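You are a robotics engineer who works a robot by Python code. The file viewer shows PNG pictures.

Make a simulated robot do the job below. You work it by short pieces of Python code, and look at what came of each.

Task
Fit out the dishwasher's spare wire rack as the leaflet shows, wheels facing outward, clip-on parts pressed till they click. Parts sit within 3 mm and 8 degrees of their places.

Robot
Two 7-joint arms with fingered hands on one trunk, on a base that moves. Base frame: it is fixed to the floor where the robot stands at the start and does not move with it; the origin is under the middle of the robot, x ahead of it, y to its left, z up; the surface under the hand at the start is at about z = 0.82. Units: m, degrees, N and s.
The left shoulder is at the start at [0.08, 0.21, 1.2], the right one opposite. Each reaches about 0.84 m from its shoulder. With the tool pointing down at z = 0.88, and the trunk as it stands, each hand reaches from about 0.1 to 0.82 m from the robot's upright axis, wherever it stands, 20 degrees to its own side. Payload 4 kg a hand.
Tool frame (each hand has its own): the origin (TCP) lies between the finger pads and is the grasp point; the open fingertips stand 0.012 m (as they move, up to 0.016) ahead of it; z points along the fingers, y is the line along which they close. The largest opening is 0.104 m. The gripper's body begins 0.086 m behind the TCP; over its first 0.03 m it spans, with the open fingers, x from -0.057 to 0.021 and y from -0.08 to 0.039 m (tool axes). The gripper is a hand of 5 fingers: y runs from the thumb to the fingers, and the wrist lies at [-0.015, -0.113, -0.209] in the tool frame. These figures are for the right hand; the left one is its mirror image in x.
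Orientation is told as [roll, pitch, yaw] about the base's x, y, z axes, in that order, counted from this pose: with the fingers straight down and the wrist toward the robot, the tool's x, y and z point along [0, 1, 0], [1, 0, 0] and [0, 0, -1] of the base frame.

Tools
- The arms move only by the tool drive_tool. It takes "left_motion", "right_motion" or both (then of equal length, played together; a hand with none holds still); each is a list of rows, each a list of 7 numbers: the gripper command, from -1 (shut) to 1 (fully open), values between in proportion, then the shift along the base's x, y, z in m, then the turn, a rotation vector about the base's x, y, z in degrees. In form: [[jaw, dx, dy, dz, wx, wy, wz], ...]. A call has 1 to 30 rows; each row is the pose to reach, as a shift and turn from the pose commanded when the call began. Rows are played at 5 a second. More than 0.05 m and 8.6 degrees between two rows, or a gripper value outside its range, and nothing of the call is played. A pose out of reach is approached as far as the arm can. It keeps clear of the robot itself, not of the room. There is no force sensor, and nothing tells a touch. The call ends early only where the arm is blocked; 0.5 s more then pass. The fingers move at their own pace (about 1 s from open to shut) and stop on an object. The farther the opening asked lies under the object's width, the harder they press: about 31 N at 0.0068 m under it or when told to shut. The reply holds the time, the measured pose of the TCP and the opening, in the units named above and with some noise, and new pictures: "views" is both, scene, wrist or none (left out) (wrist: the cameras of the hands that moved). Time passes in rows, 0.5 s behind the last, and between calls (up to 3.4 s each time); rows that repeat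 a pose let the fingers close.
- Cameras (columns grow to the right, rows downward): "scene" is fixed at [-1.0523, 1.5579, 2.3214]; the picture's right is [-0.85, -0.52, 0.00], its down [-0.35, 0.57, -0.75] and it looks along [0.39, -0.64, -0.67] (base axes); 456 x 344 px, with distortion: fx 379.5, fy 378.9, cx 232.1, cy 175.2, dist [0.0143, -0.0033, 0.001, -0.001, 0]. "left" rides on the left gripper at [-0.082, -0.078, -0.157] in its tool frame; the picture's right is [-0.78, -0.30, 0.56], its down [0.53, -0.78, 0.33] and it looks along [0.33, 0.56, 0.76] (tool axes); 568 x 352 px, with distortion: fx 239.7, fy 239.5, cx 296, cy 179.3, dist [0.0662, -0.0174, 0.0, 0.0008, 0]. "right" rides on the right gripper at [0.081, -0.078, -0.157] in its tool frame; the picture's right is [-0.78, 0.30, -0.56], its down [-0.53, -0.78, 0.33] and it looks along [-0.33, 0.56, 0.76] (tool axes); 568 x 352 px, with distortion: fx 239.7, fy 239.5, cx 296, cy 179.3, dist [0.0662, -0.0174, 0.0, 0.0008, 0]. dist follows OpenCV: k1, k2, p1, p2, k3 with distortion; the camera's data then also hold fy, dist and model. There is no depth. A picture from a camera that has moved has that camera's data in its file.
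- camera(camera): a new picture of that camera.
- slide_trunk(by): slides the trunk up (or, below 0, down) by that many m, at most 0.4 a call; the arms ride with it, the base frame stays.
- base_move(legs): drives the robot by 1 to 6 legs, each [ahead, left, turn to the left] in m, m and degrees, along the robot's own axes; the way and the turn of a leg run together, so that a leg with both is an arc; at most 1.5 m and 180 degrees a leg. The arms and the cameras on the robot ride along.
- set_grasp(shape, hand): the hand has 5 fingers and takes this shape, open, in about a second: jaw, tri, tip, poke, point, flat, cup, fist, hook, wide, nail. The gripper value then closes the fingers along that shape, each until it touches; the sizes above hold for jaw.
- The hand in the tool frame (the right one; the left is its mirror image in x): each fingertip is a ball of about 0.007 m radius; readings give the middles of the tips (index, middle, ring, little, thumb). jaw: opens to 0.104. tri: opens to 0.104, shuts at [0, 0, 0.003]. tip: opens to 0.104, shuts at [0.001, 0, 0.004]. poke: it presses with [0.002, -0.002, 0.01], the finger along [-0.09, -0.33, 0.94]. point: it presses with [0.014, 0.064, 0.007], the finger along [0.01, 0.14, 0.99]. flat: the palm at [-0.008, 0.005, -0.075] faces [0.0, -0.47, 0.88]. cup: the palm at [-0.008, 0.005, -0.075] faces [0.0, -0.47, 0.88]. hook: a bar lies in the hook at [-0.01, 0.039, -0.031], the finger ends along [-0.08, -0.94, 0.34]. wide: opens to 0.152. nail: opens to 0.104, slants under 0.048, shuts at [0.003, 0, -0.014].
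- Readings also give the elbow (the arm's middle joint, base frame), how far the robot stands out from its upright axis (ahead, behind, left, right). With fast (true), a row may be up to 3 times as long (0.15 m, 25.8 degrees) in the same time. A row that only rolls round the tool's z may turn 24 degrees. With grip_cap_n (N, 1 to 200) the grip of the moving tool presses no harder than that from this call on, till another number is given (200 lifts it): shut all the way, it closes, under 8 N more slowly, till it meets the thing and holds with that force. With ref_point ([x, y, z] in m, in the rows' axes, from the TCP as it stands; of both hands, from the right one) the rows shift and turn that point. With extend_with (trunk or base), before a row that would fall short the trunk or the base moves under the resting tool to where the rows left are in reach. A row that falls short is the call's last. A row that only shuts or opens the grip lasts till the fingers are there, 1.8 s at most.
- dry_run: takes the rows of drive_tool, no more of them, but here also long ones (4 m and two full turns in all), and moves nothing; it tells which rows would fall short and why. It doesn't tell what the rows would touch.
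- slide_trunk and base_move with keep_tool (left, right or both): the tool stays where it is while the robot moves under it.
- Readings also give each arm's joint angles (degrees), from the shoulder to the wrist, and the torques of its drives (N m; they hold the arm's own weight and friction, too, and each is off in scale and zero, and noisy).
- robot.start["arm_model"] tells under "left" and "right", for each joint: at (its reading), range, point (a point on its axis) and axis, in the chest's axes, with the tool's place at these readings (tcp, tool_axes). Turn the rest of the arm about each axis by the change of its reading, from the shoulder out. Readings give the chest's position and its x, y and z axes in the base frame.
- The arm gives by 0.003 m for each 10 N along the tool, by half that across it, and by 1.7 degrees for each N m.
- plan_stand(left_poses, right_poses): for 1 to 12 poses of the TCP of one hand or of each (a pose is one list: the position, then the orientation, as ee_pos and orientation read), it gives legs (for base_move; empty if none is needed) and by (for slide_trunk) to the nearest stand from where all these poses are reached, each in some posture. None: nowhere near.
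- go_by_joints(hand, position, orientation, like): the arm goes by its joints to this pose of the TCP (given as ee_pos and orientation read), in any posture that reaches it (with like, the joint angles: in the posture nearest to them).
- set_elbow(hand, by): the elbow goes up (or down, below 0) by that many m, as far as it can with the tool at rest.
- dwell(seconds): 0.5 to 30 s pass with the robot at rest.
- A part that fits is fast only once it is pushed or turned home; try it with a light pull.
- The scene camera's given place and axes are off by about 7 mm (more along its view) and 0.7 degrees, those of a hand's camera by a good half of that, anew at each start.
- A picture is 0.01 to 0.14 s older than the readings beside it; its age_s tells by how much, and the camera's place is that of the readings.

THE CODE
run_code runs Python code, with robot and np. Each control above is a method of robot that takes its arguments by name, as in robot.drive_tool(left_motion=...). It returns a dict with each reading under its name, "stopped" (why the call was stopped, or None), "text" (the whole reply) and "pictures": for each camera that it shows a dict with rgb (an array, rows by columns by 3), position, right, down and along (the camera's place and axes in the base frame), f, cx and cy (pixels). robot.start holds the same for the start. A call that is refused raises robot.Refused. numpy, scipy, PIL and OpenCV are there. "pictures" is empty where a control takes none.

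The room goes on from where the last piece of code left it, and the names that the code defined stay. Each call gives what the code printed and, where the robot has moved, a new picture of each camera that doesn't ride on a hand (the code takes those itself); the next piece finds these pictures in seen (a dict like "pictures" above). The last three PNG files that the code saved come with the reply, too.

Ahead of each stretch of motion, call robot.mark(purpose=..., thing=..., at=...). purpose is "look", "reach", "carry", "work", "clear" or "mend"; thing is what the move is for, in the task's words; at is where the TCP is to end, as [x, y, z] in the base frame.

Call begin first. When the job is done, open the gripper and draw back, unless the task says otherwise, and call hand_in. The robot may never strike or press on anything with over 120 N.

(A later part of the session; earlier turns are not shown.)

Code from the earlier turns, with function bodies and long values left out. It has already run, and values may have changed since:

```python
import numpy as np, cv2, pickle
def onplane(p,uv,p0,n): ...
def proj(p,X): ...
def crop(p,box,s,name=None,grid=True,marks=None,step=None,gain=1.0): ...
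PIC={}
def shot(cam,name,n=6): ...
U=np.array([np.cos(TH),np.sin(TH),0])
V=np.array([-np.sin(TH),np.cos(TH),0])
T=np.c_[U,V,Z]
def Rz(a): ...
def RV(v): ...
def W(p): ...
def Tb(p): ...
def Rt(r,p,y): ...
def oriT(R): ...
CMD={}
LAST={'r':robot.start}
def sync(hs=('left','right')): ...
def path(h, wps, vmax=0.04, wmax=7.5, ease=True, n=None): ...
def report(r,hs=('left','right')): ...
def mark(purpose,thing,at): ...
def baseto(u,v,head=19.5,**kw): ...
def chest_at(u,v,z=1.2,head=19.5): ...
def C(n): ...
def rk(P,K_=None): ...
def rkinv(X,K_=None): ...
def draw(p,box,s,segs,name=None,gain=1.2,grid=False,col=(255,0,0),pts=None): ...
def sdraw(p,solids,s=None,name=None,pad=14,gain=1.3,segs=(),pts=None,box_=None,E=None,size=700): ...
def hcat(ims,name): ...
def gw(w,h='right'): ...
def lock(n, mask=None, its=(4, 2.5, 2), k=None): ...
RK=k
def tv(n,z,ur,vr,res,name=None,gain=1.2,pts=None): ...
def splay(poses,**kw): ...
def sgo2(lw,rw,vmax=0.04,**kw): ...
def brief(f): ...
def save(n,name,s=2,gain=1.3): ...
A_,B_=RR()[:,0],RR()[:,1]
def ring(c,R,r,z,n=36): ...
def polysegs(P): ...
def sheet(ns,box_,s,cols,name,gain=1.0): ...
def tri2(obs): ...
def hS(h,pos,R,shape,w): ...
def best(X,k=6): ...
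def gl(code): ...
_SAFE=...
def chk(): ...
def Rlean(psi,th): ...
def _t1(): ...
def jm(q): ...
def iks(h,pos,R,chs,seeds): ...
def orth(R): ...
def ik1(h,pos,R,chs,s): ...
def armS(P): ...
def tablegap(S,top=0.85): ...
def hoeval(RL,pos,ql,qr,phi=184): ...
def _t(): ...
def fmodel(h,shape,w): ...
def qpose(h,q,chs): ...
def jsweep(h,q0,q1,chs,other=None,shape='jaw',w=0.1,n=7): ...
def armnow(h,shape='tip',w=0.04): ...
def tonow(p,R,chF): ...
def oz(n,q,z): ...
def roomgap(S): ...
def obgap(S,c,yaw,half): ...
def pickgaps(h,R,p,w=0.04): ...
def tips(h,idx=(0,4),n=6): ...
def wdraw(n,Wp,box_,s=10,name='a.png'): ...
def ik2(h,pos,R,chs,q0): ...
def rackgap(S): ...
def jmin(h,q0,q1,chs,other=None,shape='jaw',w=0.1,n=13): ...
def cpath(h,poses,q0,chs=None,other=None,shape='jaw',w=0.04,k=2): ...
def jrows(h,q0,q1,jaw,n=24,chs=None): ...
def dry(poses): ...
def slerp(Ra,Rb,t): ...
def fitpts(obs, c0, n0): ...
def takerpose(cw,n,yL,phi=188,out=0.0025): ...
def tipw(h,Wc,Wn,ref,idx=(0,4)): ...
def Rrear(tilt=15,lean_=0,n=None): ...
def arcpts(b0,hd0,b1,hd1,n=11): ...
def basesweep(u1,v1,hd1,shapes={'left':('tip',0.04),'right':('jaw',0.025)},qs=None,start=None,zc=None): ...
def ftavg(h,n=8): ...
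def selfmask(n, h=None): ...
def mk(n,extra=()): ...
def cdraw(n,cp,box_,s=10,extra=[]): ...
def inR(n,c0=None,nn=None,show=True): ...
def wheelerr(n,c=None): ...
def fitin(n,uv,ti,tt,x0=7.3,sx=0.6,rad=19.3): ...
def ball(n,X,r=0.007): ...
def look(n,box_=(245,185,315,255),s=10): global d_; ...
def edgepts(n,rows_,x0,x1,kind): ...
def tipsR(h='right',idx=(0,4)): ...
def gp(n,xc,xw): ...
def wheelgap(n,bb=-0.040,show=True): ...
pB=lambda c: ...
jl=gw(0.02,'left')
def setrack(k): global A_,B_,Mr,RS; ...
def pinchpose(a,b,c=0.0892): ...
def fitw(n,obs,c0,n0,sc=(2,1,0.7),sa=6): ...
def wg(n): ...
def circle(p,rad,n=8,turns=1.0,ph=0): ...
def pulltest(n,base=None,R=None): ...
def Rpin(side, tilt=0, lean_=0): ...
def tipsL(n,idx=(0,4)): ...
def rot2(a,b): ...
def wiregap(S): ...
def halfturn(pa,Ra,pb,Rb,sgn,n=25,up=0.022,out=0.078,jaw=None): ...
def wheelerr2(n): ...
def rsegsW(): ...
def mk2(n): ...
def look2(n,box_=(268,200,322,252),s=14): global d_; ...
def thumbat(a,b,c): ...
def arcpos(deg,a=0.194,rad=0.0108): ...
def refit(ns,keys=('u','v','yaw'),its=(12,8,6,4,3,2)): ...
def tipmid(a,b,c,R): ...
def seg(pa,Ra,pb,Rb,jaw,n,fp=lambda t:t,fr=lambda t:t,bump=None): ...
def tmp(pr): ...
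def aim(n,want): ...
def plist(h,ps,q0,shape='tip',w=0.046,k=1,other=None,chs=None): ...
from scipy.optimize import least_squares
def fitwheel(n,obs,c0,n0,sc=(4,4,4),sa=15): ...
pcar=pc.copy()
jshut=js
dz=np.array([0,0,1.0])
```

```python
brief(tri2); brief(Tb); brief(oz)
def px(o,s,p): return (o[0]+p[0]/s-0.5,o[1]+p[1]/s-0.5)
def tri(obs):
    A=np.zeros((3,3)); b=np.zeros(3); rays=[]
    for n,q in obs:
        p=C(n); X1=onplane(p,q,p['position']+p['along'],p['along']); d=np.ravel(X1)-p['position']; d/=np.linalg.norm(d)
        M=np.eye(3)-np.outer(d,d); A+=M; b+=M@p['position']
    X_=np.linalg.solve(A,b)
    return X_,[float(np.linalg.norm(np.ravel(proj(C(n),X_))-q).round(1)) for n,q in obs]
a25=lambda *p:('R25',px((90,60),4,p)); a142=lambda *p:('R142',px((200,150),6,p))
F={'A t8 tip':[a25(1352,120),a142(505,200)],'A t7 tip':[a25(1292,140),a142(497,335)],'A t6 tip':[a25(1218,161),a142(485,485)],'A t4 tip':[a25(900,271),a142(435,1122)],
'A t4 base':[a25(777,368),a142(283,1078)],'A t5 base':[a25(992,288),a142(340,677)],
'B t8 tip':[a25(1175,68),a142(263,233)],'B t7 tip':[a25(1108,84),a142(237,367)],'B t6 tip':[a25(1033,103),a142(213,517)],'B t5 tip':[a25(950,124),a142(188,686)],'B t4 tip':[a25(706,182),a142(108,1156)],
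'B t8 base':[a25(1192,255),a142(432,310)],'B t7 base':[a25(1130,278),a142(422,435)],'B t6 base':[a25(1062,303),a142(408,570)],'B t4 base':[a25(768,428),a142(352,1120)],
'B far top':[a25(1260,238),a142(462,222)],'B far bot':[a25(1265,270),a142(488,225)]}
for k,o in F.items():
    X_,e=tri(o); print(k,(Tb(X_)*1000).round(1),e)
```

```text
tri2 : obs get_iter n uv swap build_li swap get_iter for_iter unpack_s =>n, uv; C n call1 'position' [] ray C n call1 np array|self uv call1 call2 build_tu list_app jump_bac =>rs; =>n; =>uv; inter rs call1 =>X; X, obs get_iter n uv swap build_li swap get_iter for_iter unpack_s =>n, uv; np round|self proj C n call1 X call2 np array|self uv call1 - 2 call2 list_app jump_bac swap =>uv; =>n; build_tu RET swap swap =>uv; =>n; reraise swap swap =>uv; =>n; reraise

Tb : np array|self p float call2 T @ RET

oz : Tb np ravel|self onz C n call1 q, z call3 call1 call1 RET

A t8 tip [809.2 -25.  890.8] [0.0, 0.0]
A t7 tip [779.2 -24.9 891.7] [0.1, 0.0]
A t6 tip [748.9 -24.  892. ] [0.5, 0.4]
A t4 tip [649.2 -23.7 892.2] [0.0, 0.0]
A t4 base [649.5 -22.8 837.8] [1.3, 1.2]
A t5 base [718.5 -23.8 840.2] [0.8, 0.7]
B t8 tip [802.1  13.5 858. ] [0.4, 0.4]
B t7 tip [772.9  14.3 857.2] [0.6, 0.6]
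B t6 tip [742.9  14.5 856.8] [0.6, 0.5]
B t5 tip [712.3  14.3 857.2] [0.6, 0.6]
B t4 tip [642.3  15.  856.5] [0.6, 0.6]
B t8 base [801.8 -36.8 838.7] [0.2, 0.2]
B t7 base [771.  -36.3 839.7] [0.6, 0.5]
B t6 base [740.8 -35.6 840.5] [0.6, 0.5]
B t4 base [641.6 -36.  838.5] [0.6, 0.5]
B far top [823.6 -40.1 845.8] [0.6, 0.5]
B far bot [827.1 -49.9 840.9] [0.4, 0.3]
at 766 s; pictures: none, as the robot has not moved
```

```python
brief(lock); brief(refit); brief(setrack); brief(rk)
print(RK)
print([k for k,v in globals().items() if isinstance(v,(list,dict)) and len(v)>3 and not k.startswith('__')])
```

```text
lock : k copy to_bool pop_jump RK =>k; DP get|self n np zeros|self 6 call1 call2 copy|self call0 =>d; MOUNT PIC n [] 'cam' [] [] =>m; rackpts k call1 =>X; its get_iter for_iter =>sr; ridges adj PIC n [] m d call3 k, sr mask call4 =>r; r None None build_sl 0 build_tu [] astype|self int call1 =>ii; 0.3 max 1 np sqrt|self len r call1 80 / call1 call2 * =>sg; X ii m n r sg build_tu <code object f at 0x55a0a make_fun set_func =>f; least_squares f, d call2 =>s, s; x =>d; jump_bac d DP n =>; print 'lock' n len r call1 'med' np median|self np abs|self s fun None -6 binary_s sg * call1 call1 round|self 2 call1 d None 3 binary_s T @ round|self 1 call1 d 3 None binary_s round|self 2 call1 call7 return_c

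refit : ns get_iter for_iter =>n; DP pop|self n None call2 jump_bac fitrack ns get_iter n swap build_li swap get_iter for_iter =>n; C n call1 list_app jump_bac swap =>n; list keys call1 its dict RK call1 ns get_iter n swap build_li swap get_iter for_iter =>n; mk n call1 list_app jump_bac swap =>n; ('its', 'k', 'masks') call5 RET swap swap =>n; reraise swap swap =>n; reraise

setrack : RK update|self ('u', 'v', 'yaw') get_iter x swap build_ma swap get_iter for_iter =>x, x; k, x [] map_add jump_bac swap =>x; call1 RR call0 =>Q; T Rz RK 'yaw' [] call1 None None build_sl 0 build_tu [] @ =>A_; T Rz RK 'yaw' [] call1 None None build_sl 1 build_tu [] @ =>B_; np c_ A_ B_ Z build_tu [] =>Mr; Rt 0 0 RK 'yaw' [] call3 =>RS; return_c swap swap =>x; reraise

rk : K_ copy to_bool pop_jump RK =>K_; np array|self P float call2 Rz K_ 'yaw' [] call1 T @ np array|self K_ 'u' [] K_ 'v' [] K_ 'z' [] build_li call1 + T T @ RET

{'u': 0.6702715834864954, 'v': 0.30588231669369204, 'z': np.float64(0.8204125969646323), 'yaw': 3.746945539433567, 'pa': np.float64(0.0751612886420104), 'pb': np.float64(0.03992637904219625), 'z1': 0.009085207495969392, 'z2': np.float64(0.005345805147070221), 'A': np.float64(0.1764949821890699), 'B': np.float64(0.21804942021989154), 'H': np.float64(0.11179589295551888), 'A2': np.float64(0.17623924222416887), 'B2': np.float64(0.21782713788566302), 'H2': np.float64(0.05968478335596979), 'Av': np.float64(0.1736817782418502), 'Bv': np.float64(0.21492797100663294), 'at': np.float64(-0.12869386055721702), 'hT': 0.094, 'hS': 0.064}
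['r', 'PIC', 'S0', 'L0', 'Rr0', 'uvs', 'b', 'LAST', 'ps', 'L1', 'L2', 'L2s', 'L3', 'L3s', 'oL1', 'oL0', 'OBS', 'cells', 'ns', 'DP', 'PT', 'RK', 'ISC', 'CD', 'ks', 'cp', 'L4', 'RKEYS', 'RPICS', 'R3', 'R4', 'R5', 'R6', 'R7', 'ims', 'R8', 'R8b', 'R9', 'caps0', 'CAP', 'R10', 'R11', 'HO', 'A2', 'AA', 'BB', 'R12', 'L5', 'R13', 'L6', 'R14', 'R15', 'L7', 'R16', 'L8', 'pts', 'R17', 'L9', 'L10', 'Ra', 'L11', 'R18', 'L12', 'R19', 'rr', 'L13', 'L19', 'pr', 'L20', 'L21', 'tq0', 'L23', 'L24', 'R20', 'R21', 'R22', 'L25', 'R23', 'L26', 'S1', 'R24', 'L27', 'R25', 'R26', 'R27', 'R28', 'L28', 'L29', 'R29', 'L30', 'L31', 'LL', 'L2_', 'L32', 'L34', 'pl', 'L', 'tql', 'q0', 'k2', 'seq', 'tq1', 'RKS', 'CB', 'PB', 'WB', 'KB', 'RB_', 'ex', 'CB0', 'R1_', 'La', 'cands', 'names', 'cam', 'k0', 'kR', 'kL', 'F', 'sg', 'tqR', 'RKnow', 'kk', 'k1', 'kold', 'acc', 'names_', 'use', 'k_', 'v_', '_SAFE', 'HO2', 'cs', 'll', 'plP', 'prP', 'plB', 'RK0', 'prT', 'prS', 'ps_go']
at 766 s; pictures: none, as the robot has not moved
```

```python
print([k for k in ('px','tri','F','a25','a142','dz','pm','pa','js','jo','q') if k in _SAFE])
O=[]
def add(n,o,s,k,name,p): O.append((n,k,name,px(o,s,p)))
for name,p in [('no',(262,178)),('ni',(240,157)),('nf',(437,132)),('nb',(288,318)),('bf',(530,218))]: add('R255',(0,0),9,0,name,p)
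for name,p in [('no',(355,290)),('ni',(340,273)),('nf',(473,220)),('lo',(115,128)),('li',(138,143)),('lf',(245,68)),('nb',(352,390))]: add('R255',(85,50),9,1,name,p)
for name,p in [('no',(333,335)),('ni',(315,315)),('nf',(448,270)),('lo',(108,188)),('li',(128,205)),('lf',(228,125)),('nb',(338,438))]: add('R263',(85,15),10,0,name,p)
for name,p in [('no',(305,330)),('nf',(403,250)),('lo',(118,195)),('lf',(208,112)),('nb',(290,403))]: add('R263',(155,62),10,1,name,p)
def cpt(x,k,name):
    a=x[k]; wo,t,b0,b1,ct,cb,b2=x[2:9]
    return {'no':(a+wo,b0,ct),'ni':(a+wo-t,b0,ct),'nf':(a+wo,b1,ct),'lo':(a-wo,b0,ct),'li':(a-wo+t,b0,ct),'lf':(a-wo,b1,ct),'nb':(a+wo,b0,cb),'bf':(a+wo,b2,cb)}[name]
def fres(x):
    return np.r_[np.concatenate([np.ravel(proj(C(n),rk(np.array(cpt(x,k,name))/1000)))-q for n,k,name,q in O])/0.5,(x[7]-11)/1.0]
s=least_squares(fres,[-55,27,13,3,130,150,25,11,160.]); print(s.x.round(1),np.sqrt(np.mean(s.fun**2))*0.5)
print(np.sqrt(np.diag(np.linalg.inv(s.jac.T@s.jac))).round(1))
xcr=s.x.copy()
```

```text
['px', 'tri']
[-52.4  26.7  12.1   2.3 133.5 152.1  24.1   9.6 162.6] 0.5247881317828059
[0.5 0.3 0.1 0.2 0.6 0.7 0.6 0.7 0.8]
at 766 s; pictures: none, as the robot has not moved
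```

```python
pxc=px; tri3=tri
print(type(_SAFE['px']),type(_SAFE['tri']))
px=_SAFE['px']; tri=_SAFE['tri']
a25=lambda *p:('R25',pxc((90,60),4,p)); a142=lambda *p:('R142',pxc((200,150),6,p))
for z in (0.835,0.837,0.839):
    print(z,[(oz(*o,z)*1000).round(1)[:2] for o in (a25(188,533),a25(232,620),a142(357,175),a142(415,178),a25(367,525),a25(777,368),a142(283,1078),a142(385,278))])
print('B near',[(oz(*o,z)*1000).round(1) for o,z in ((a25(198,682),0.846),(a25(223,735),0.841),(a25(350,598),0.839))])
# early views with both rows upright
print([ (n) for n in PIC if n[0] in 'LR' and n[1:].isdigit() and int(n[1:])<16])
hcat([crop(C('L9'),(0,40,200,352),3,None,gain=1.3,grid=False),crop(C('R47'),(130,170,300,352),5,None,gain=1.3,grid=False)],'a.png')
```

```text
<class 'function'> <class 'function'>
0.835 [array([535.2, -14.9]), array([535.5, -30.9]), array([832.5, -15.4]), array([836.3, -30.9]), array([559.7, -23.9]), array([652.1, -23.2]), array([648.5, -23.1]), array([808.4, -25.7])]
0.837 [array([535.2, -15.3]), array([535.5, -31.2]), array([831.5, -14.6]), array([835.3, -30. ]), array([559.5, -24.3]), array([650.9, -23.5]), array([648.7, -22.2]), array([807.6, -24.8])]
0.839 [array([535.2, -15.7]), array([535.5, -31.4]), array([830.6, -13.7]), array([834.3, -29. ]), array([559.2, -24.6]), array([649.7, -23.8]), array([649. , -21.3]), array([806.8, -23.9])]
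B near [array([528.4, -39.1, 846. ]), array([528.2, -47.9, 841. ]), array([552. , -35.4, 839. ])]
['L0', 'R0', 'L1', 'R1', 'L2', 'L3', 'R2', 'L4', 'R3', 'R4', 'R5', 'R6', 'R7', 'R8', 'R9', 'R10', 'R11', 'R12', 'L5', 'R13', 'L6', 'R14', 'R15', 'L7', 'L8', 'L9', 'L10', 'L11', 'L12', 'L13', 'L14', 'L15']
at 766 s; pictures: a.png
```

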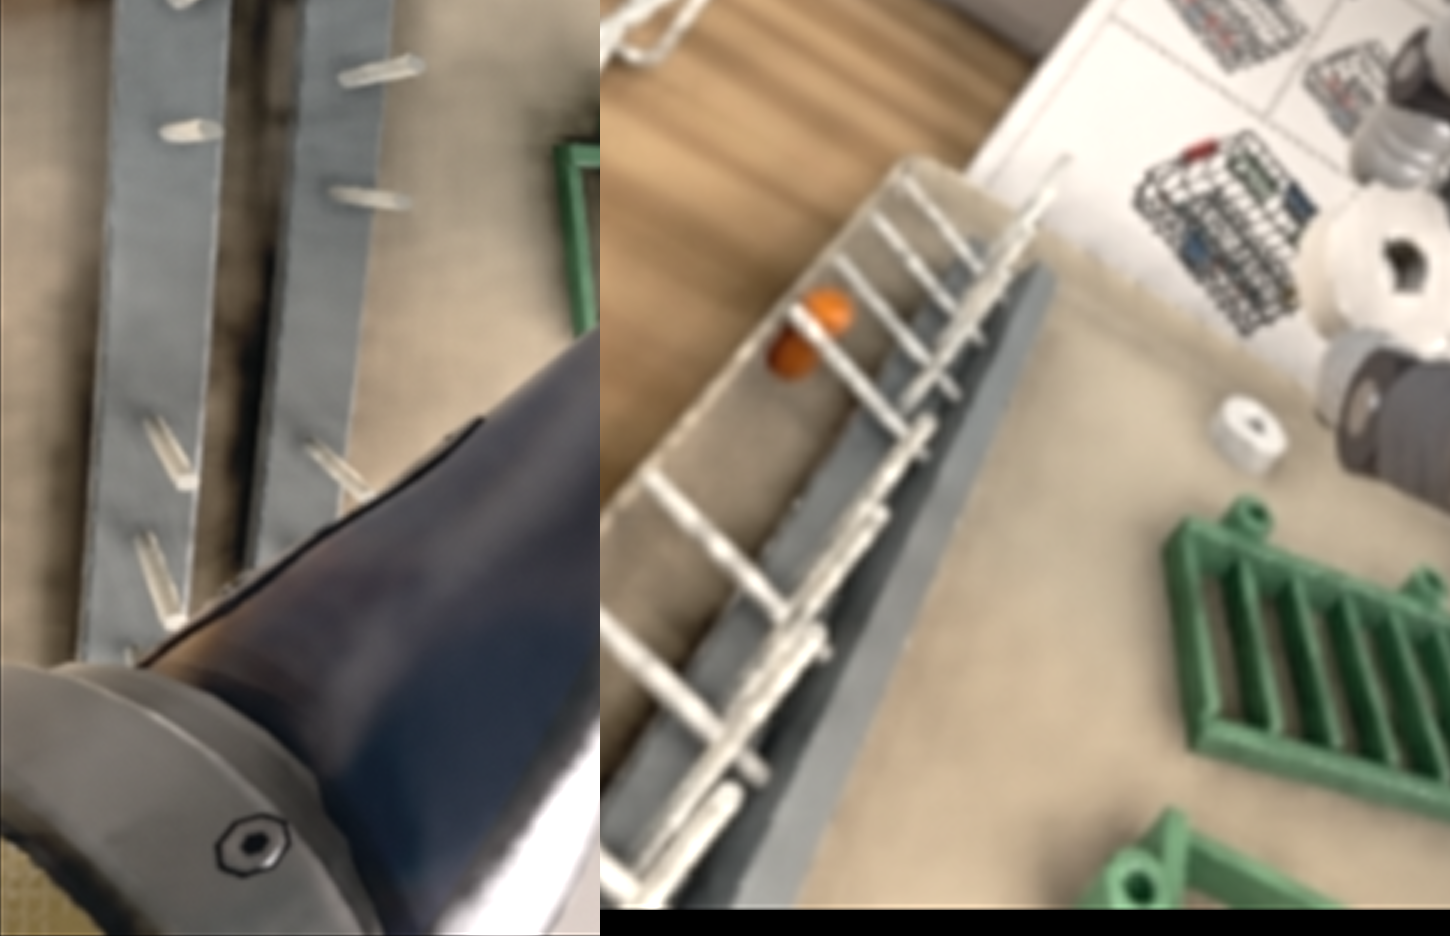

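```python
brief(ik2); brief(chest_at); brief(baseto); brief(basesweep); brief(qpose); brief(tonow)
AM=robot.start['arm_model']; print([j['range'] for j in AM['right']['joints']] if 'joints' in AM['right'] else AM['right'].keys())
print(np.round(LAST['r']['right_joint angles']),np.round(LAST['r']['left_joint angles']))
```

```text
ik2 : ik h, pos R np array|self q0 float call2 chs call5 unpack_s =>q, e; =>P, q; e, P build_tu RET

chest_at : W u, v z build_li call1 Rz head call1 build_tu RET

baseto : LAST 'r' [] 'robot x, y, heading' [] unpack_s =>x, y; =>hd; W u, v 0 build_li call1 None 2 binary_s np array|self x, y build_li call1 - =>d; np radians|self head, hd - call1 =>dth; np radians|self hd call1 dth 2 / + =>a; np cos|self a call1 np sin|self a call1 =>s, c; abs dth call1 1e-06 bool(<) pop_jump 1 jump_for dth 2 / np sin|self dth 2 / call1 / =>k; float k, c d 0 [] * s, d 1 [] * + * call1 float k, s unary_ne d 0 [] * c, d 1 [] * + * call1 float head, hd - call1 build_li =>leg; robot base_move () 'legs' leg build_li build_ma kw dict_mer call1 =>r; sync call0 report r call1 r RET

basesweep : LAST 'r' [] 'robot x, y, heading' [] unpack_s =>x, y; =>hd; Tb x, y 0 build_li call1 =>b0, zc; copy to_bool pop_jump LAST 'r' [] 'chest position' [] 2 [] =>zc; start to_bool pop_jump start None 2 binary_s =>b0, start; 2 [] =>hd; shapes get_iter h swap build_ma swap get_iter for_iter =>h, h; build_li map_add jump_bac =>o; =>h; arcpts b0, hd u1, v1 build_tu hd1 call4 =>A; A get_iter for_iter unpack_s =>u, v; =>hh; chest_at u, v zc hh call4 =>chs; shapes get_iter for_iter =>h; qpose h, qs to_bool pop_jump qs, h [] jump_for LAST 'r' [] h '_joint angles' + [] chs call3 unpack_s =>p; =>R; =>P; np r_ hS h p R build_li shapes, h [] list_ext call6 call0 armS P call1 build_tu [] =>S; o, h []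 append|self min roomgap S call1 values|self call0 call1 tablegap S call1 rackgap S call1 build_tu call1 jump_bac jump_bac print o items|self call0 get_iter h v swap build_ma swap get_iter for_iter unpack_s =>h, v; h np min|self v 0 call2 round|self 3 call1 tolist|self call0 map_add jump_bac swap =>v; =>h; 'max base u' round max <code object <genexpr> at make_fun A get_iter call0 call1 3 call2 call3 return_c swap swap =>h; reraise swap swap =>v; =>h; reraise

qpose : fk h np array|self q float call2 True call3 unpack_s =>t, R; =>P, chs; 1 [] t @ chs 0 [] + chs 1 [] R @ P, chs 1 [] T @ chs 0 [] + build_tu RET

tonow : chestnow call0 =>cn, cn; 1 [] chF 1 [] T @ =>Q, cn; 0 [] Q, p chF 0 [] - @ + Q, R @ build_tu RET

dict_keys(['at', 'range', 'point', 'axis', 'slides', 'tcp', 'tool_axes'])
[  41.   59.    4.   50.   38. -109.  -78.] [-10.  43. -70. 102.  15. -88.  48.]
at 766 s; pictures: none, as the robot has not moved
```

```python
print(AM['right']['range']); print(AM['left']['range'])
RNG={h:np.array(AM[h]['range'],float) for h in ('left','right')}
SEED={'right':[[0,45,0,70,0,-65,0],[20,50,5,50,40,-100,-80],[-10,45,20,70,-30,-80,70]],'left':[[0,45,0,70,0,-65,0],[-20,50,-5,50,-40,-100,80],[10,45,-20,70,30,-80,-70]]}
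def bestik(h,p,R,chs,shape='tri',w=0.04,seeds=None):
    o=[]
    for s0 in seeds or SEED[h]:
        q,e,P=ik2(h,p,R,chs,np.array(s0,float))
        jm=np.min(np.minimum(q-RNG[h][:,0],RNG[h][:,1]-q))
        Sa=armS(P)
        o.append((e>0.003,-jm,q.round(0).tolist(),round(e,3),round(float(rackgap(Sa)),3),round(float(tablegap(Sa,0.85)),3),round(float(min(roomgap(np.r_[Sa,hS(h,p,R,shape,w)]).values())),3)))
    o.sort(key=lambda t:t[:2]); b=o[0]
    return 'jm %.0f'%-b[1],b[2:]
for st in [(0.15,0.12,0),(0.15,0.05,0),(0.12,0.12,15),(0.15,0.15,-10)]:
    chs=chest_at(st[0],st[1],1.2,19.5+st[2]); print('stand',st)
    for h in ('right','left'):
        for nm,p,R in [('pick+90',W([0.68,-0.045,0.835]),Rt(0,0,90)),('pick-90',W([0.68,-0.045,0.835]),Rt(0,0,-90)),('rear',rk([0.0265,0,0.024]),Rt(0,0,3.75)),('front',rk([-0.0525,0,0.024]),Rt(0,0,3.75))]:
            print('  ',h,nm,*bestik(h,p,R,chs))
```

```text
[[-107.0, 107.0], [-66.0, 124.0], [-147.0, 147.0], [2.0, 147.0], [-164.0, 164.0], [-115.0, 115.0], [-172.0, 172.0]]
[[-107.0, 107.0], [-66.0, 124.0], [-147.0, 147.0], [2.0, 147.0], [-164.0, 164.0], [-115.0, 115.0], [-172.0, 172.0]]
stand (0.15, 0.12, 0)
   right pick+90 jm 11 ([10.0, 41.0, -3.0, 60.0, 40.0, -104.0, -88.0], np.float64(0.001), 0.158, 0.077, 0.166)
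   right pick-90 jm 6 ([-28.0, 41.0, 14.0, 63.0, -47.0, -109.0, 94.0], np.float64(0.012), 0.025, 0.08, 0.177)
   right rear jm 43 ([-42.0, 52.0, -12.0, 45.0, -18.0, -71.0, 50.0], np.float64(0.004), 0.038, 0.115, 0.213)
   right front jm 34 ([-50.0, 40.0, -6.0, 64.0, -24.0, -81.0, 50.0], np.float64(0.005), 0.039, 0.106, 0.271)
   left pick+90 jm 0 ([-48.0, 76.0, -10.0, 2.0, -14.0, -94.0, 138.0], np.float64(43.728), 0.109, 0.161, 0.177)
   left pick-90 jm 34 ([-24.0, 56.0, -15.0, 36.0, 45.0, -72.0, -62.0], np.float64(0.004), 0.038, 0.119, 0.166)
   left rear jm 38 ([-2.0, 21.0, -0.0, 93.0, -4.0, -77.0, 6.0], np.float64(0.001), 0.007, 0.077, 0.215)
   left front jm 35 ([-2.0, 7.0, -2.0, 109.0, -4.0, -80.0, 7.0], np.float64(0.002), 0.039, 0.107, 0.273)
stand (0.15, 0.05, 0)
   right pick+90 jm 16 ([2.0, 40.0, -5.0, 62.0, 40.0, -99.0, -81.0], np.float64(0.001), 0.193, 0.075, 0.166)
   right pick-90 jm 4 ([-34.0, 46.0, 13.0, 53.0, -46.0, -111.0, 104.0], np.float64(0.002), 0.048, 0.093, 0.177)
   right rear jm 12 ([-50.0, 69.0, -14.0, 14.0, -18.0, -60.0, 60.0], np.float64(0.014), 0.069, 0.154, 0.213)
   right front jm 39 ([-53.0, 53.0, -12.0, 43.0, -22.0, -76.0, 60.0], np.float64(0.032), 0.053, 0.129, 0.271)
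   left pick+90 jm 0 ([-43.0, 74.0, -12.0, 2.0, -14.0, -99.0, 134.0], np.float64(15.189), 0.114, 0.151, 0.177)
   left pick-90 jm 36 ([-15.0, 49.0, -17.0, 49.0, 46.0, -79.0, -63.0], np.float64(0.002), 0.016, 0.093, 0.166)
   left rear jm 38 ([6.0, 22.0, 4.0, 92.0, 2.0, -77.0, -6.0], np.float64(0.001), 0.008, 0.077, 0.215)
   left front jm 35 ([6.0, 8.0, 5.0, 109.0, 4.0, -80.0, -7.0], np.float64(0.002), 0.04, 0.106, 0.273)
stand (0.12, 0.12, 15)
   right pick+90 jm 6 ([26.0, 38.0, 2.0, 66.0, 37.0, -109.0, -91.0], np.float64(0.001), 0.132, 0.064, 0.166)
   right pick-90 jm 7 ([-15.0, 36.0, 20.0, 71.0, -51.0, -108.0, 89.0], np.float64(0.002), 0.009, 0.068, 0.177)
   right rear jm 41 ([-32.0, 44.0, 1.0, 58.0, -26.0, -74.0, 43.0], np.float64(0.001), 0.021, 0.095, 0.213)
   right front jm 31 ([-37.0, 34.0, -2.0, 74.0, -26.0, -84.0, 47.0], np.float64(0.001), 0.032, 0.095, 0.271)
   left pick+90 jm 0 ([-58.0, 76.0, -11.0, 2.0, -16.0, -82.0, 134.0], np.float64(84.011), 0.106, 0.166, 0.177)
   left pick-90 jm 0 ([-42.0, 74.0, 17.0, 2.0, 21.0, -57.0, -78.0], np.float64(24.193), 0.06, 0.145, 0.166)
   left rear jm 45 ([-15.0, 36.0, -6.0, 70.0, -2.0, -70.0, 10.0], np.float64(0.001), 0.026, 0.099, 0.215)
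   left front jm 38 ([-13.0, 23.0, -8.0, 91.0, -3.0, -77.0, 11.0], np.float64(0.001), 0.043, 0.114, 0.273)
stand (0.15, 0.15, -10)
   right pick+90 jm 15 ([2.0, 50.0, -5.0, 46.0, 41.0, -100.0, -93.0], np.float64(0.001), 0.16, 0.103, 0.166)
   right pick-90 jm 11 ([-31.0, 46.0, 11.0, 53.0, -45.0, -104.0, 95.0], np.float64(0.002), 0.031, 0.096, 0.177)
   right rear jm 37 ([-52.0, 55.0, 0.0, 39.0, -24.0, -65.0, 43.0], np.float64(0.003), 0.048, 0.13, 0.213)
   right front jm 37 ([-54.0, 42.0, -7.0, 61.0, -22.0, -78.0, 47.0], np.float64(0.001), 0.044, 0.115, 0.271)
   left pick+90 jm 0 ([-41.0, 75.0, -10.0, 2.0, -13.0, -97.0, 141.0], np.float64(36.651), 0.109, 0.16, 0.177)
   left pick-90 jm 42 ([-16.0, 50.0, -16.0, 46.0, 43.0, -73.0, -56.0], np.float64(0.002), 0.012, 0.096, 0.166)
   left rear jm 36 ([2.0, 15.0, 3.0, 100.0, -6.0, -79.0, 7.0], np.float64(0.002), 0.002, 0.072, 0.215)
   left front jm 31 ([1.0, 1.0, 1.0, 116.0, -7.0, -80.0, 10.0], np.float64(0.002), 0.038, 0.106, 0.273)
at 766 s; pictures: none, as the robot has not moved
```

```python
S1st=(0.145,0.10,19.5-3)
chF=chest_at(S1st[0],S1st[1],1.2,S1st[2])
for z,R in [(0.99,Rt(0,0,90)),(0.99,Rt(0,0,70)),(0.99,RV(V*-15)@Rt(0,0,70)),(0.92,Rt(0,0,90))]:
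    print(z,bestik('right',W([0.66,-0.045,z]),R,chF))
print('left now',Tb(CMD['left'][0]),oriT(CMD['left'][1]))
for p,R in [(W([0.36,0.49,0.98]),Rt(0,0,0)),(W([0.36,0.49,0.98]),RV(V*-25)@Rt(0,0,0)),(W([0.34,0.47,0.95]),RV(V*-25)@Rt(0,0,10))]:
    print(bestik('left',p,R,chF,shape='tip'))
brief(sgo2); brief(splay)
```

```text
0.99 ('jm 0', ([11.0, 55.0, -15.0, 71.0, 56.0, -115.0, -66.0], np.float64(0.002), 0.214, 0.117, 0.049))
0.99 ('jm 1', ([3.0, 49.0, -0.0, 82.0, 40.0, -114.0, -53.0], np.float64(0.002), 0.173, 0.095, 0.085))
0.99 ('jm 9', ([4.0, 40.0, -1.0, 95.0, 40.0, -106.0, -60.0], np.float64(0.002), 0.181, 0.084, 0.139))
0.92 ('jm 3', ([5.0, 47.0, -4.0, 69.0, 44.0, -112.0, -76.0], np.float64(0.001), 0.18, 0.091, 0.098))
left now [0.51106698 0.39068049 0.8934126 ] [0. 0. 5.]
('jm 14', ([-30.0, -49.0, 107.0, 133.0, 82.0, -95.0, -23.0], np.float64(0.011), 0.28, 0.349, 0.405))
('jm 18', ([4.0, -26.0, 96.0, 128.0, 92.0, -97.0, -52.0], np.float64(0.012), 0.274, 0.306, 0.423))
('jm 4', ([58.0, -13.0, 57.0, 131.0, 82.0, -111.0, -58.0], np.float64(0.014), 0.214, 0.221, 0.455))
sgo2 : max len path 'left' lw, vmax call3 call1 len path 'right' rw, vmax call3 call1 call2 =>n; splay path 'left' lw, vmax n ('n',) call4 path 'right' rw, vmax n ('n',) call4 ('left', 'right') build_co build_tu build_ma kw dict_mer call1 RET

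splay : okdry poses call1 play poses build_tu build_ma kw dict_mer call1 RET
at 766 s; pictures: none, as the robot has not moved
```

```python
chk()
for qq in ([40,5,0,112,0,-85,0],[45,0,0,115,0,-80,-10]):
    p,R,P=qpose('left',qq,chF); print(Tb(p).round(3),np.round(oriT(R)))
pLp,RLp,_=qpose('left',[45,0,0,115,0,-80,-10],chF)
pLn,RLn=tonow(pLp,RLp,chF); print(Tb(pLn),oriT(RLn))
pRf,RRf=W([0.63,-0.045,0.975]),RV(V*-15)@Rt(0,0,75)
pRn,RRn=tonow(pRf,RRf,chF); print(Tb(pRn),oriT(RRn))
pl_,Rl_=CMD['left'][0].copy(),CMD['left'][1].copy(); pr_,Rr_=CMD['right'][0].copy(),CMD['right'][1].copy()
lw=[(pl_+dz*0.075,Rl_,gw(0.03,'left')),(pl_+dz*0.10+(pLn-pl_)*[0.3,0.3,0],slerp(Rl_,RLn,0.25),gw(0.03,'left')),(pLn,RLn,gw(0.03,'left'))]
pr1=pcar-dz*0.008+A_*0.0005
rw=[(pr1+dz*0.035-A_*0.004,Rr_,jshut),(pr1+dz*0.05+(pRn-pr1)*[0.35,0.25,0],slerp(Rr_,RRn,0.2),jshut),(pRn,RRn,jshut)]
pl=path('left',lw,0.04); pr=path('right',rw,0.04); print(len(pl),len(pr))
n=max(len(pl),len(pr))+2
pl=path('left',lw,0.04,n=n); pr=path('right',rw,0.04,n=n)
qr=plist('right',pr,LAST['r']['right_joint angles'],w=0.02,k=2)
ql=plist('left',pl,LAST['r']['left_joint angles'],w=0.03,k=2)
basesweep(*S1st,shapes={'left':('tip',0.03),'right':('tip',0.02)},qs={'left':ql,'right':qr})
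```

```text
[0.529 0.509 0.837] [-0.  5. 37.]
[0.498 0.531 0.832] [ 6.  2. 34.]
[0.0780223  0.82219485 0.83548331] [ 5.8  2.3 82.1]
[0.59539508 0.53632866 0.97764127] [-14.4  -3.9 123.6]
19 11
0 [191.   1. 124.] room 0.051 tab 0.114 rackH -0.001 wireH 5.500 rackA 0.050  e 0.000 [  41.   60.    4.   49.   38. -108.  -78.]
2 [177.   8. 152.] room 0.024 tab 0.142 rackH 0.027 wireH 26.900 rackA 0.049  e 0.000 [  40.   59.    5.   55.   38. -113.  -74.]
4 [148.  32. 157.] room 0.019 tab 0.144 rackH 0.032 wireH 41.600 rackA 0.029  e 0.001 [  37.   55.    4.   65.   41. -115.  -70.]
6 [119.  55. 162.] room 0.015 tab 0.129 rackH 0.037 wireH 64.600 rackA 0.014  e 0.001 [  37.   51.   -2.   73.   47. -115.  -65.]
8 [ 90.  80. 165.] room 0.012 tab 0.117 rackH 0.040 wireH 89.000 rackA 0.002  e 0.000 [  35.   48.   -4.   80.   49. -115.  -61.]
10 [ 64. 107. 164.] room 0.014 tab 0.106 rackH 0.039 wireH 108.700 rackA -0.009  e 0.000 [  32.   45.   -5.   86.   50. -114.  -61.]
12 [ 38. 134. 162.] room 0.021 tab 0.097 rackH 0.037 wireH 128.100 rackA -0.018  e 0.000 [  29.   42.   -7.   90.   50. -113.  -60.]
14 [ 12. 161. 161.] room 0.036 tab 0.091 rackH 0.036 wireH 150.000 rackA -0.024  e 0.000 [  26.   40.   -9.   94.   50. -111.  -59.]
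16 [-14. 188. 160.] room 0.056 tab 0.085 rackH 0.035 wireH 148.100 rackA -0.030  e 0.000 [  22.   38.  -11.   97.   50. -109.  -59.]
18 [-40. 215. 158.] room 0.078 tab 0.082 rackH 0.033 wireH 122.000 rackA -0.033  e 0.000 [  18.   37.  -13.   99.   49. -106.  -59.]
20 [-60. 235. 157.] room 0.096 tab 0.080 rackH 0.032 wireH 103.000 rackA -0.035  e 0.000 [  16.   36.  -15.  100.   48. -104.  -59.]
0 [-153.   95.   91.] room 0.321 tab 0.080 rackH -0.009 wireH -1.200 rackA 0.134  e 0.000 [-10.  45. -68. 102.  17. -90.  48.]
2 [-163.  106.  150.] room 0.289 tab 0.139 rackH 0.024 wireH 27.400 rackA 0.158  e 0.001 [ -12.   52.  -62.  107.   23. -100.   49.]
4 [-210.  159.  160.] room 0.325 tab 0.149 rackH 0.034 wireH 35.300 rackA 0.189  e 0.001 [  -3.   48.  -63.  119.   22. -109.   50.]
6 [-257.  212.  169.] room 0.363 tab 0.164 rackH 0.054 wireH 69.600 rackA 0.232  e 0.002 [  10.   50.  -67.  129.   26. -115.   55.]
8 [-302.  264.  158.] room 0.411 tab 0.176 rackH 0.095 wireH 99.400 rackA 0.268  e 0.001 [  28.   48.  -75.  136.   27. -115.   57.]
10 [-346.  314.  133.] room 0.457 tab 0.202 rackH 0.153 wireH 129.700 rackA 0.284  e 0.003 [  53.   45.  -89.  141.   23. -109.   54.]
12 [-391.  365.  108.] room 0.491 tab 0.248 rackH 0.214 wireH 168.300 rackA 0.298  e 0.004 [  79.   49. -104.  141.   21.  -97.   53.]
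14 [-435.  415.   83.] room 0.526 tab 0.306 rackH 0.231 wireH 213.900 rackA 0.318  e 0.003 [  98.   54. -112.  138.   21.  -85.   51.]
16 [-480.  466.   58.] room 0.563 tab 0.322 rackH 0.263 wireH 248.200 rackA 0.343  e 0.002 [ 107.   60. -115.  132.   23.  -75.   53.]
18 [-524.  516.   34.] room 0.600 tab 0.351 rackH 0.309 wireH 265.200 rackA 0.374  e 0.003 [ 107.   71. -118.  123.   25.  -65.   63.]
20 [-557.  554.   15.] room 0.630 tab 0.381 rackH 0.350 wireH 281.200 rackA 0.401  e 0.001 [ 107.   73. -118.  115.   26.  -60.   66.]
{'left': [0.35, -0.008, -0.018], 'right': [0.072, 0.051, -0.034]} max base u 0.172
at 766 s; pictures: none, as the robot has not moved
```

```python
S1st=(0.145,0.15,19.5)
chF=chest_at(S1st[0],S1st[1],1.2,S1st[2])
for nm,p,R in [('pick+90',W([0.68,-0.045,0.835]),Rt(0,0,90)),('rear',rk([0.0265,0,0.024]),Rt(0,0,3.75)),('front',rk([-0.0525,0,0.024]),Rt(0,0,3.75)),('rear hi',rk([0.0265,0,0.15]),Rt(0,0,3.75))]:
    print(nm,*bestik('right',p,R,chF))
pRf,RRf=W([0.72,-0.04,0.962]),RV(V*-6)@Rt(0,0,70)
print(bestik('right',pRf,RRf,chF))
pRn,RRn=tonow(pRf,RRf,chF); print(Tb(pRn),oriT(RRn))
pLp,RLp=W([0.45,0.58,0.99]),RV(V*-10)@Rt(0,0,15)
pLn,RLn=tonow(pLp,RLp,chF); print(Tb(pLn),oriT(RLn))
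jL=gw(0.03,'left')
lw=[(pl_+dz*0.075,Rl_,jL),(pl_+dz*0.10+(pLn-pl_)*[0.3,0.3,0]+W([0.04,0.04,0]),slerp(Rl_,RLn,0.25),jL),(pl_+dz*0.10+(pLn-pl_)*[0.65,0.65,0]+W([0.05,0.05,0]),slerp(Rl_,RLn,0.6),jL),(pLn,RLn,jL)]
rw=[(pr1+dz*0.025,Rr_,jshut),(pRn,RRn,jshut)]
n=20
pl=path('left',lw,0.04,n=n); pr=path('right',rw,0.04,n=n)
qr=plist('right',pr,LAST['r']['right_joint angles'],w=0.02,k=3)
ql=plist('left',pl,LAST['r']['left_joint angles'],w=0.03,k=3)
basesweep(*S1st,shapes={'left':('tip',0.03),'right':('tip',0.02)},qs={'left':ql,'right':qr})
```

```text
pick+90 jm 10 ([13.0, 43.0, -3.0, 57.0, 40.0, -105.0, -92.0], np.float64(0.001), 0.145, 0.082, 0.166)
rear jm 44 ([-43.0, 48.0, -1.0, 52.0, -23.0, -71.0, 42.0], np.float64(0.001), 0.03, 0.106, 0.213)
front jm 33 ([-46.0, 37.0, -7.0, 70.0, -23.0, -82.0, 47.0], np.float64(0.001), 0.036, 0.103, 0.271)
rear hi jm 27 ([-43.0, 58.0, -2.0, 59.0, -21.0, -88.0, 36.0], np.float64(0.002), 0.071, 0.136, 0.139)
('jm 9', ([11.0, 50.0, 1.0, 72.0, 38.0, -106.0, -67.0], np.float64(0.001), 0.138, 0.095, 0.07))
[0.70400363 0.54539362 0.964466  ] [ -5.5  -2.  115.2]
[0.07420008 0.79150134 0.99327   ] [-2.6 -9.6 60.3]
0 [192.   1. 123.] room 0.053 tab 0.113 rackH -0.002 wireH 4.200 rackA 0.050  e 0.000 [  41.   60.    4.   49.   37. -108.  -78.]
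3 [174.  27. 141.] room 0.035 tab 0.131 rackH 0.016 wireH 16.300 rackA 0.043  e 0.001 [  38.   58.    4.   55.   39. -111.  -75.]
6 [150.  68. 141.] room 0.034 tab 0.131 rackH 0.016 wireH 27.700 rackA 0.029  e 0.001 [  33.   55.    3.   62.   40. -111.  -73.]
9 [126. 108. 142.] room 0.033 tab 0.132 rackH 0.017 wireH 46.500 rackA 0.019  e 0.000 [  28.   52.    2.   67.   41. -111.  -71.]
12 [102. 149. 143.] room 0.032 tab 0.128 rackH 0.018 wireH 67.600 rackA 0.013  e 0.000 [  23.   51.    1.   70.   41. -109.  -69.]
15 [ 77. 189. 143.] room 0.031 tab 0.125 rackH 0.018 wireH 86.800 rackA 0.010  e 0.000 [  19.   50.   -1.   72.   41. -107.  -67.]
18 [ 53. 230. 144.] room 0.030 tab 0.125 rackH 0.020 wireH 105.800 rackA 0.010  e 0.000 [  14.   50.   -2.   72.   41. -105.  -66.]
19 [ 49. 237. 144.] room 0.031 tab 0.125 rackH 0.020 wireH 109.200 rackA 0.010  e 0.000 [  13.   50.   -3.   72.   41. -104.  -66.]
0 [-153.   95.   91.] room 0.320 tab 0.081 rackH -0.009 wireH -1.100 rackA 0.134  e 0.000 [-10.  45. -68. 102.  17. -90.  48.]
3 [-176.  142.  155.] room 0.300 tab 0.145 rackH 0.030 wireH 35.900 rackA 0.174  e 0.001 [  -6.   50.  -63.  112.   23. -101.   47.]
6 [-223.  239.  170.] room 0.338 tab 0.160 rackH 0.049 wireH 50.300 rackA 0.225  e 0.001 [  14.   45.  -62.  124.   24. -106.   40.]
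9 [-288.  326.  173.] room 0.401 tab 0.204 rackH 0.134 wireH 97.900 rackA 0.283  e 0.002 [  37.   36.  -61.  134.   24. -107.   28.]
12 [-357.  409.  173.] room 0.473 tab 0.285 rackH 0.241 wireH 160.400 rackA 0.339  e 0.003 [  60.   27.  -54.  137.   29. -105.   11.]
15 [-450.  464.  173.] room 0.567 tab 0.377 rackH 0.335 wireH 250.600 rackA 0.378  e 0.002 [  80.   19.  -42.  138.   38. -106.   -6.]
18 [-547.  515.  173.] room 0.647 tab 0.425 rackH 0.412 wireH 348.400 rackA 0.387  e 0.001 [  93.   21.  -30.  131.   46. -106.  -17.]
19 [-563.  524.  173.] room 0.660 tab 0.428 rackH 0.426 wireH 365.000 rackA 0.390  e 0.000 [  95.   22.  -29.  129.   47. -105.  -18.]
{'left': [0.329, 0.142, 0.077], 'right': [0.029, 0.096, 0.011]} max base u 0.167
at 766 s; pictures: none, as the robot has not moved
```

```python
pRf=W([0.735,-0.04,0.962]); pRn,RRn=tonow(pRf,RRf,chF)
pLp=W([0.49,0.57,1.0]); pLn,RLn=tonow(pLp,RLp,chF)
lw=[(pl_+dz*0.075,Rl_,jL),(pl_+dz*0.10+(pLn-pl_)*[0.3,0.3,0]+W([0.04,0.04,0]),slerp(Rl_,RLn,0.25),jL),(pl_+dz*0.10+(pLn-pl_)*[0.65,0.65,0]+W([0.05,0.05,0]),slerp(Rl_,RLn,0.6),jL),(pLn,RLn,jL)]
n=19
pl=[(pl_,Rl_,jl)]+path('left',lw,0.04,n=n)
keep=CMD['right']; CMD['right']=(pr1,Rr_)
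pr=[(pr1,Rr_,jshut)]+path('right',[(pr1+dz*0.025,Rr_,jshut),(pRn,RRn,jshut)],0.04,n=n)
CMD['right']=keep
mark('clear','rear wheel carrier', pRn)
r=splay({'left':pl,'right':pr})
print('elbow',rkinv(np.array(r['right_elbow']))*1000)
basesweep(*S1st,shapes={'left':('tip',0.03),'right':('tip',0.02)})
shot('right','R267'); shot('left','L202'); save('R267','a.png')
```

```text
t 771.3 stopped None base [0.0609, 0.3111, 64.5] chest [0.0645, 0.3136, 1.202]
  left uvz [0.1084 0.811  1.0051] ori [-2.7 -9.5 60.2] err [-1.1 -1.8  1.9] [-0.1 -0.1 -0.2] w 0.0317 elb [-0.026  0.558  0.926] 
    q [91.2, 27.9, -35.5, 128.1, 45.5, -102.3, -7.3] tq [-1.99, 8.24, 1.71, 1.76, 0.13, 0.73, 0.05]
  right uvz [0.7141 0.5543 0.9666] ori [ -5.5  -1.9 115.3] err [-0.5 -1.7  2.2] [-0.2 -0.   0.1] w 0.0022 elb [0.557 0.298 1.003] 
    q [12.7, 51.9, -2.6, 69.1, 41.0, -104.0, -66.6] tq [0.8, 14.92, 0.3, 3.49, 0.73, 0.16, 0.15]
elbow [-113.87914087   -0.03385021  182.28740304]
{'left': [0.292, 0.148, 0.075], 'right': [0.026, 0.102, 0.017]} max base u 0.167
at 771 s; pictures: scene, a.png
```

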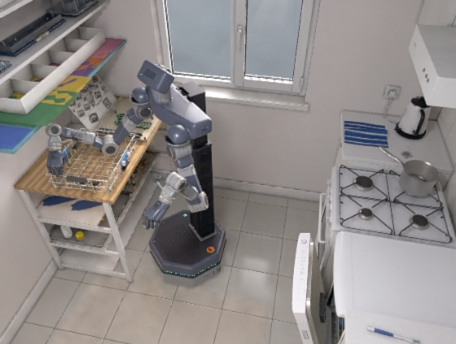

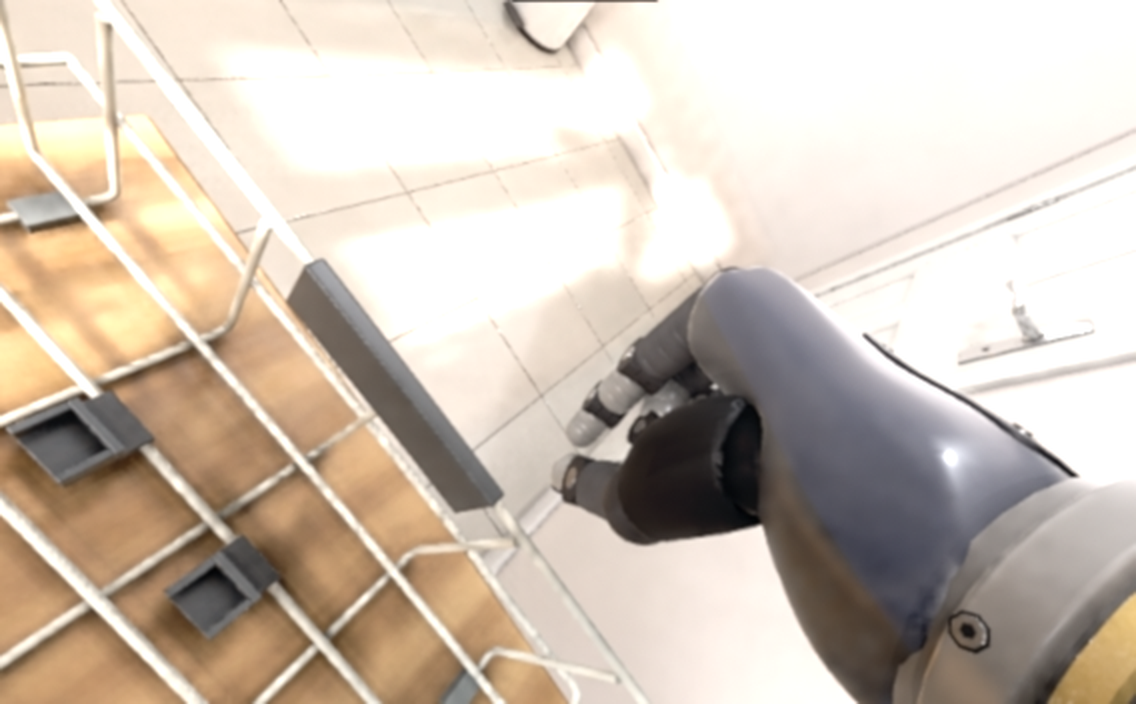

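```python
lock('R267',mk('R267'),its=(5,4,3,2,2))
RKat={'R267':dict(RK)}
mark('reach','tine row', W([0.68,-0.045,0.835]))
r=baseto(*S1st)
r=robot.set_grasp(shape='tri',hand='right'); sync(); report(r)
print(np.array(r['right_fingertips']))
shot('right','R268'); save('R268','a.png')
```

```text
lock R267 232 med 0.25 [-0.4 -1.9 -1. ] [-0.27 -0.08  0.27]
t 774.2 stopped None base [0.0891, 0.1844, 19.6] chest [0.0916, 0.1883, 1.2012]
  left uvz [0.4884 0.5705 1.0052] ori [-2.6 -9.6 15.3] err [-0.4  0.3  1.9] [-0.  -0.  -0.3] w 0.0317 elb [0.212 0.484 0.93 ] 
    q [91.3, 27.8, -35.4, 128.1, 45.6, -102.3, -7.4] tq [-1.93, 8.43, 1.84, 1.9, 0.05, 0.81, 0.08]
  right uvz [ 0.7376 -0.0397  0.9668] ori [-5.6 -1.8 70.6] err [ 0.5 -1.8  0.3] [-0.1 -0.1  0. ] w 0.0022 elb [ 0.447 -0.11   1.001] 
    q [12.7, 51.9, -2.6, 69.2, 41.0, -104.0, -66.5] tq [0.74, 15.02, 0.08, 2.99, 0.69, 0.25, 0.21]
t 775.1 stopped None base [0.0891, 0.1844, 19.6] chest [0.0916, 0.1887, 1.2012]
  left uvz [0.4886 0.5707 1.005 ] ori [-2.6 -9.6 15.5] err [-0.4  0.2  2. ] [-0.  -0.1 -0.1] w 0.0317 elb [0.212 0.484 0.93 ] 
    q [91.2, 27.8, -35.4, 128.1, 45.6, -102.3, -7.4] tq [-1.98, 8.61, 1.92, 1.83, 0.15, 0.77, 0.06]
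  right uvz [ 0.7378 -0.0394  0.9666] ori [-5.5 -1.8 70.6] err [ 0.5 -1.9  0.4] [-0.1 -0.   0. ] w 0.0996 elb [ 0.447 -0.11   1.001] 
    q [12.7, 51.9, -2.6, 69.1, 41.0, -104.0, -66.5] tq [0.64, 15.73, -0.05, 3.37, 0.7, 0.2, 0.19]
[[ 0.0084  0.0552  0.0036]
 [-0.0089  0.0542  0.0049]
 [-0.0248 -0.0068 -0.055 ]
 [-0.0357 -0.0082 -0.0615]
 [ 0.     -0.058   0.0015]]
at 775 s; pictures: scene, a.png
```

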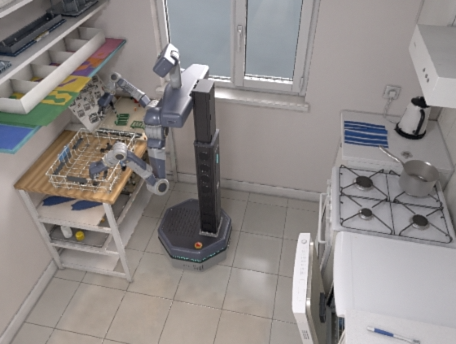

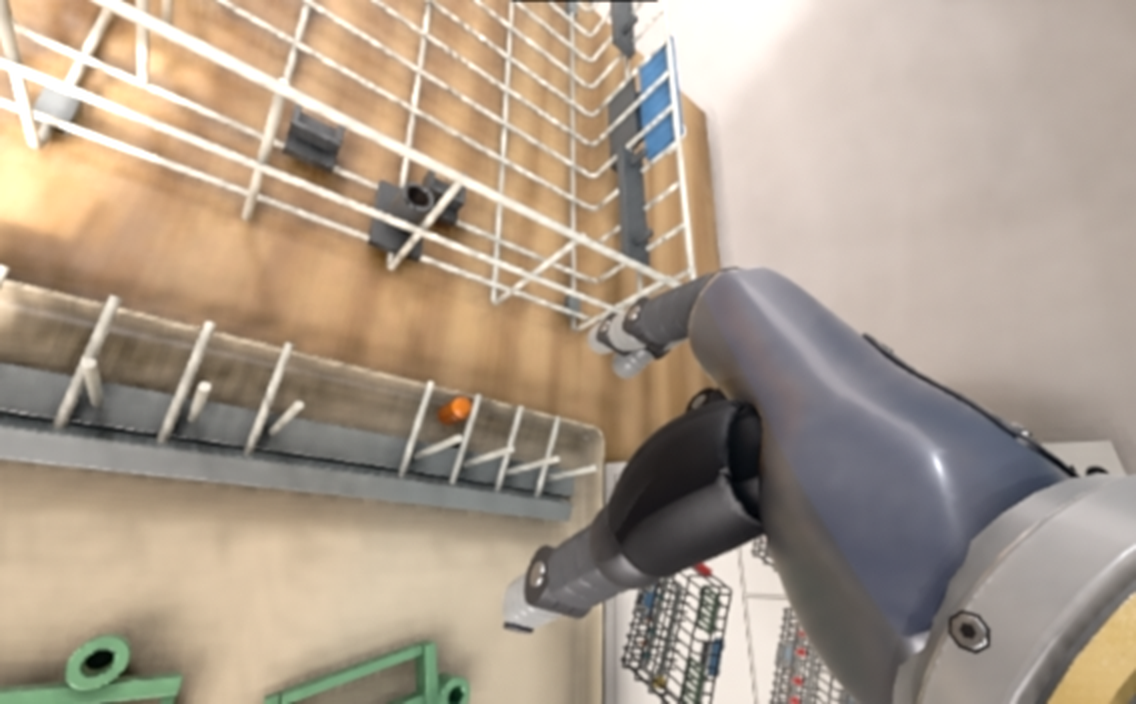

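```python
brief(draw); brief(polysegs); brief(ring)
lock('R268',mk('R268'),its=(6,4,3,2,2))
BL,BW,BH,TL=0.298,0.016,0.013,0.054
TX=np.array([-125,-95,-65,-35,35,65,95,125])/1000
def boxsegs(c,R,h):
    o=[]
    for i in range(3):
        j,k=(i+1)%3,(i+2)%3
        for sj in (-1,1):
            for sk in (-1,1):
                d=np.zeros(3); d[j]=sj*h[j]; d[k]=sk*h[k]; e=np.zeros(3); e[i]=h[i]
                o.append((c+R@(d-e),c+R@(d+e)))
    return o
def rowsegs(c,R):
    "c: centre of the bar's top face; R: x along the bar, z along the tines"
    return boxsegs(c-R[:,2]*BH/2,R,(BL/2,BW/2,BH/2))+[(c+R[:,0]*x,c+R[:,0]*x+R[:,2]*TL) for x in TX]
cA,RA_=W([0.684,-0.0235,0.838]),T@Rz(-0.2)
cB,RB2=W([0.677,-0.036,0.839]),RV(U*-70.3)@T@Rz(-0.1)
print(Tb(RB2[:,2]))
draw(C('R268'),(0,120,310,280),5,rowsegs(cA,RA_)+rowsegs(cB,RB2),'a.png',1.2)
```

```text
draw : crop p, box s None grid, gain ('gain',) call6 =>im; ImageDraw Draw|self im call1 =>d; segs get_iter for_iter =>sg; np array|self sg call1 =>sg; np concatenate|self range len sg call1 1 - call1 get_iter i swap build_li swap get_iter for_iter =>i; np linspace|self sg, i [] sg, i 1 + [] 8 call3 list_app jump_bac swap =>i; call1 =>P; proj p, P call2 =>uv, uv; uv None None build_sl 0 build_tu [] -5000 > [] =>uv; len uv call1 1 bool(>) pop_jump jump_bac d line|self uv get_iter q swap build_li swap get_iter for_iter =>q; tuple q, box None 2 binary_s - 0.5 + s * call1 list_app jump_bac swap =>q; col ('fill',) call2 jump_bac pts pop_jump proj p np array|self pts call1 reshape|self -1 3 call2 call2 get_iter for_iter =>q; q, box None 2 binary_s - 0.5 + s * unpack_s =>x; =>y; d line|self x 4 - y x 4 + y build_li (0, 255, 255) ('fill',) call2 d line|self x y 4 - x y 4 + build_li (0, 255, 255) ('fill',) call2 jump_bac name to_bool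 pop_jump im save|self name call1 im RET swap swap =>i; reraise swap swap =>q; reraise

polysegs : list zip P None -1 binary_s P 1 None binary_s call2 call1 RET

ring : np linspace|self 0 2 np pi * n 1 + call3 get_iter t swap build_li swap get_iter for_iter =>t, c; R np array|self r np cos|self t call1 * r np sin|self t call1 * z build_li call1 @ + list_app jump_bac swap =>t; RET swap swap =>t; reraise

lock R268 429 med 0.11 [ 0.3 -2.5  0.1] [-0.04  0.03  0.1 ]
[-0.          0.94147054  0.33709526]
at 775 s; pictures: a.png
```

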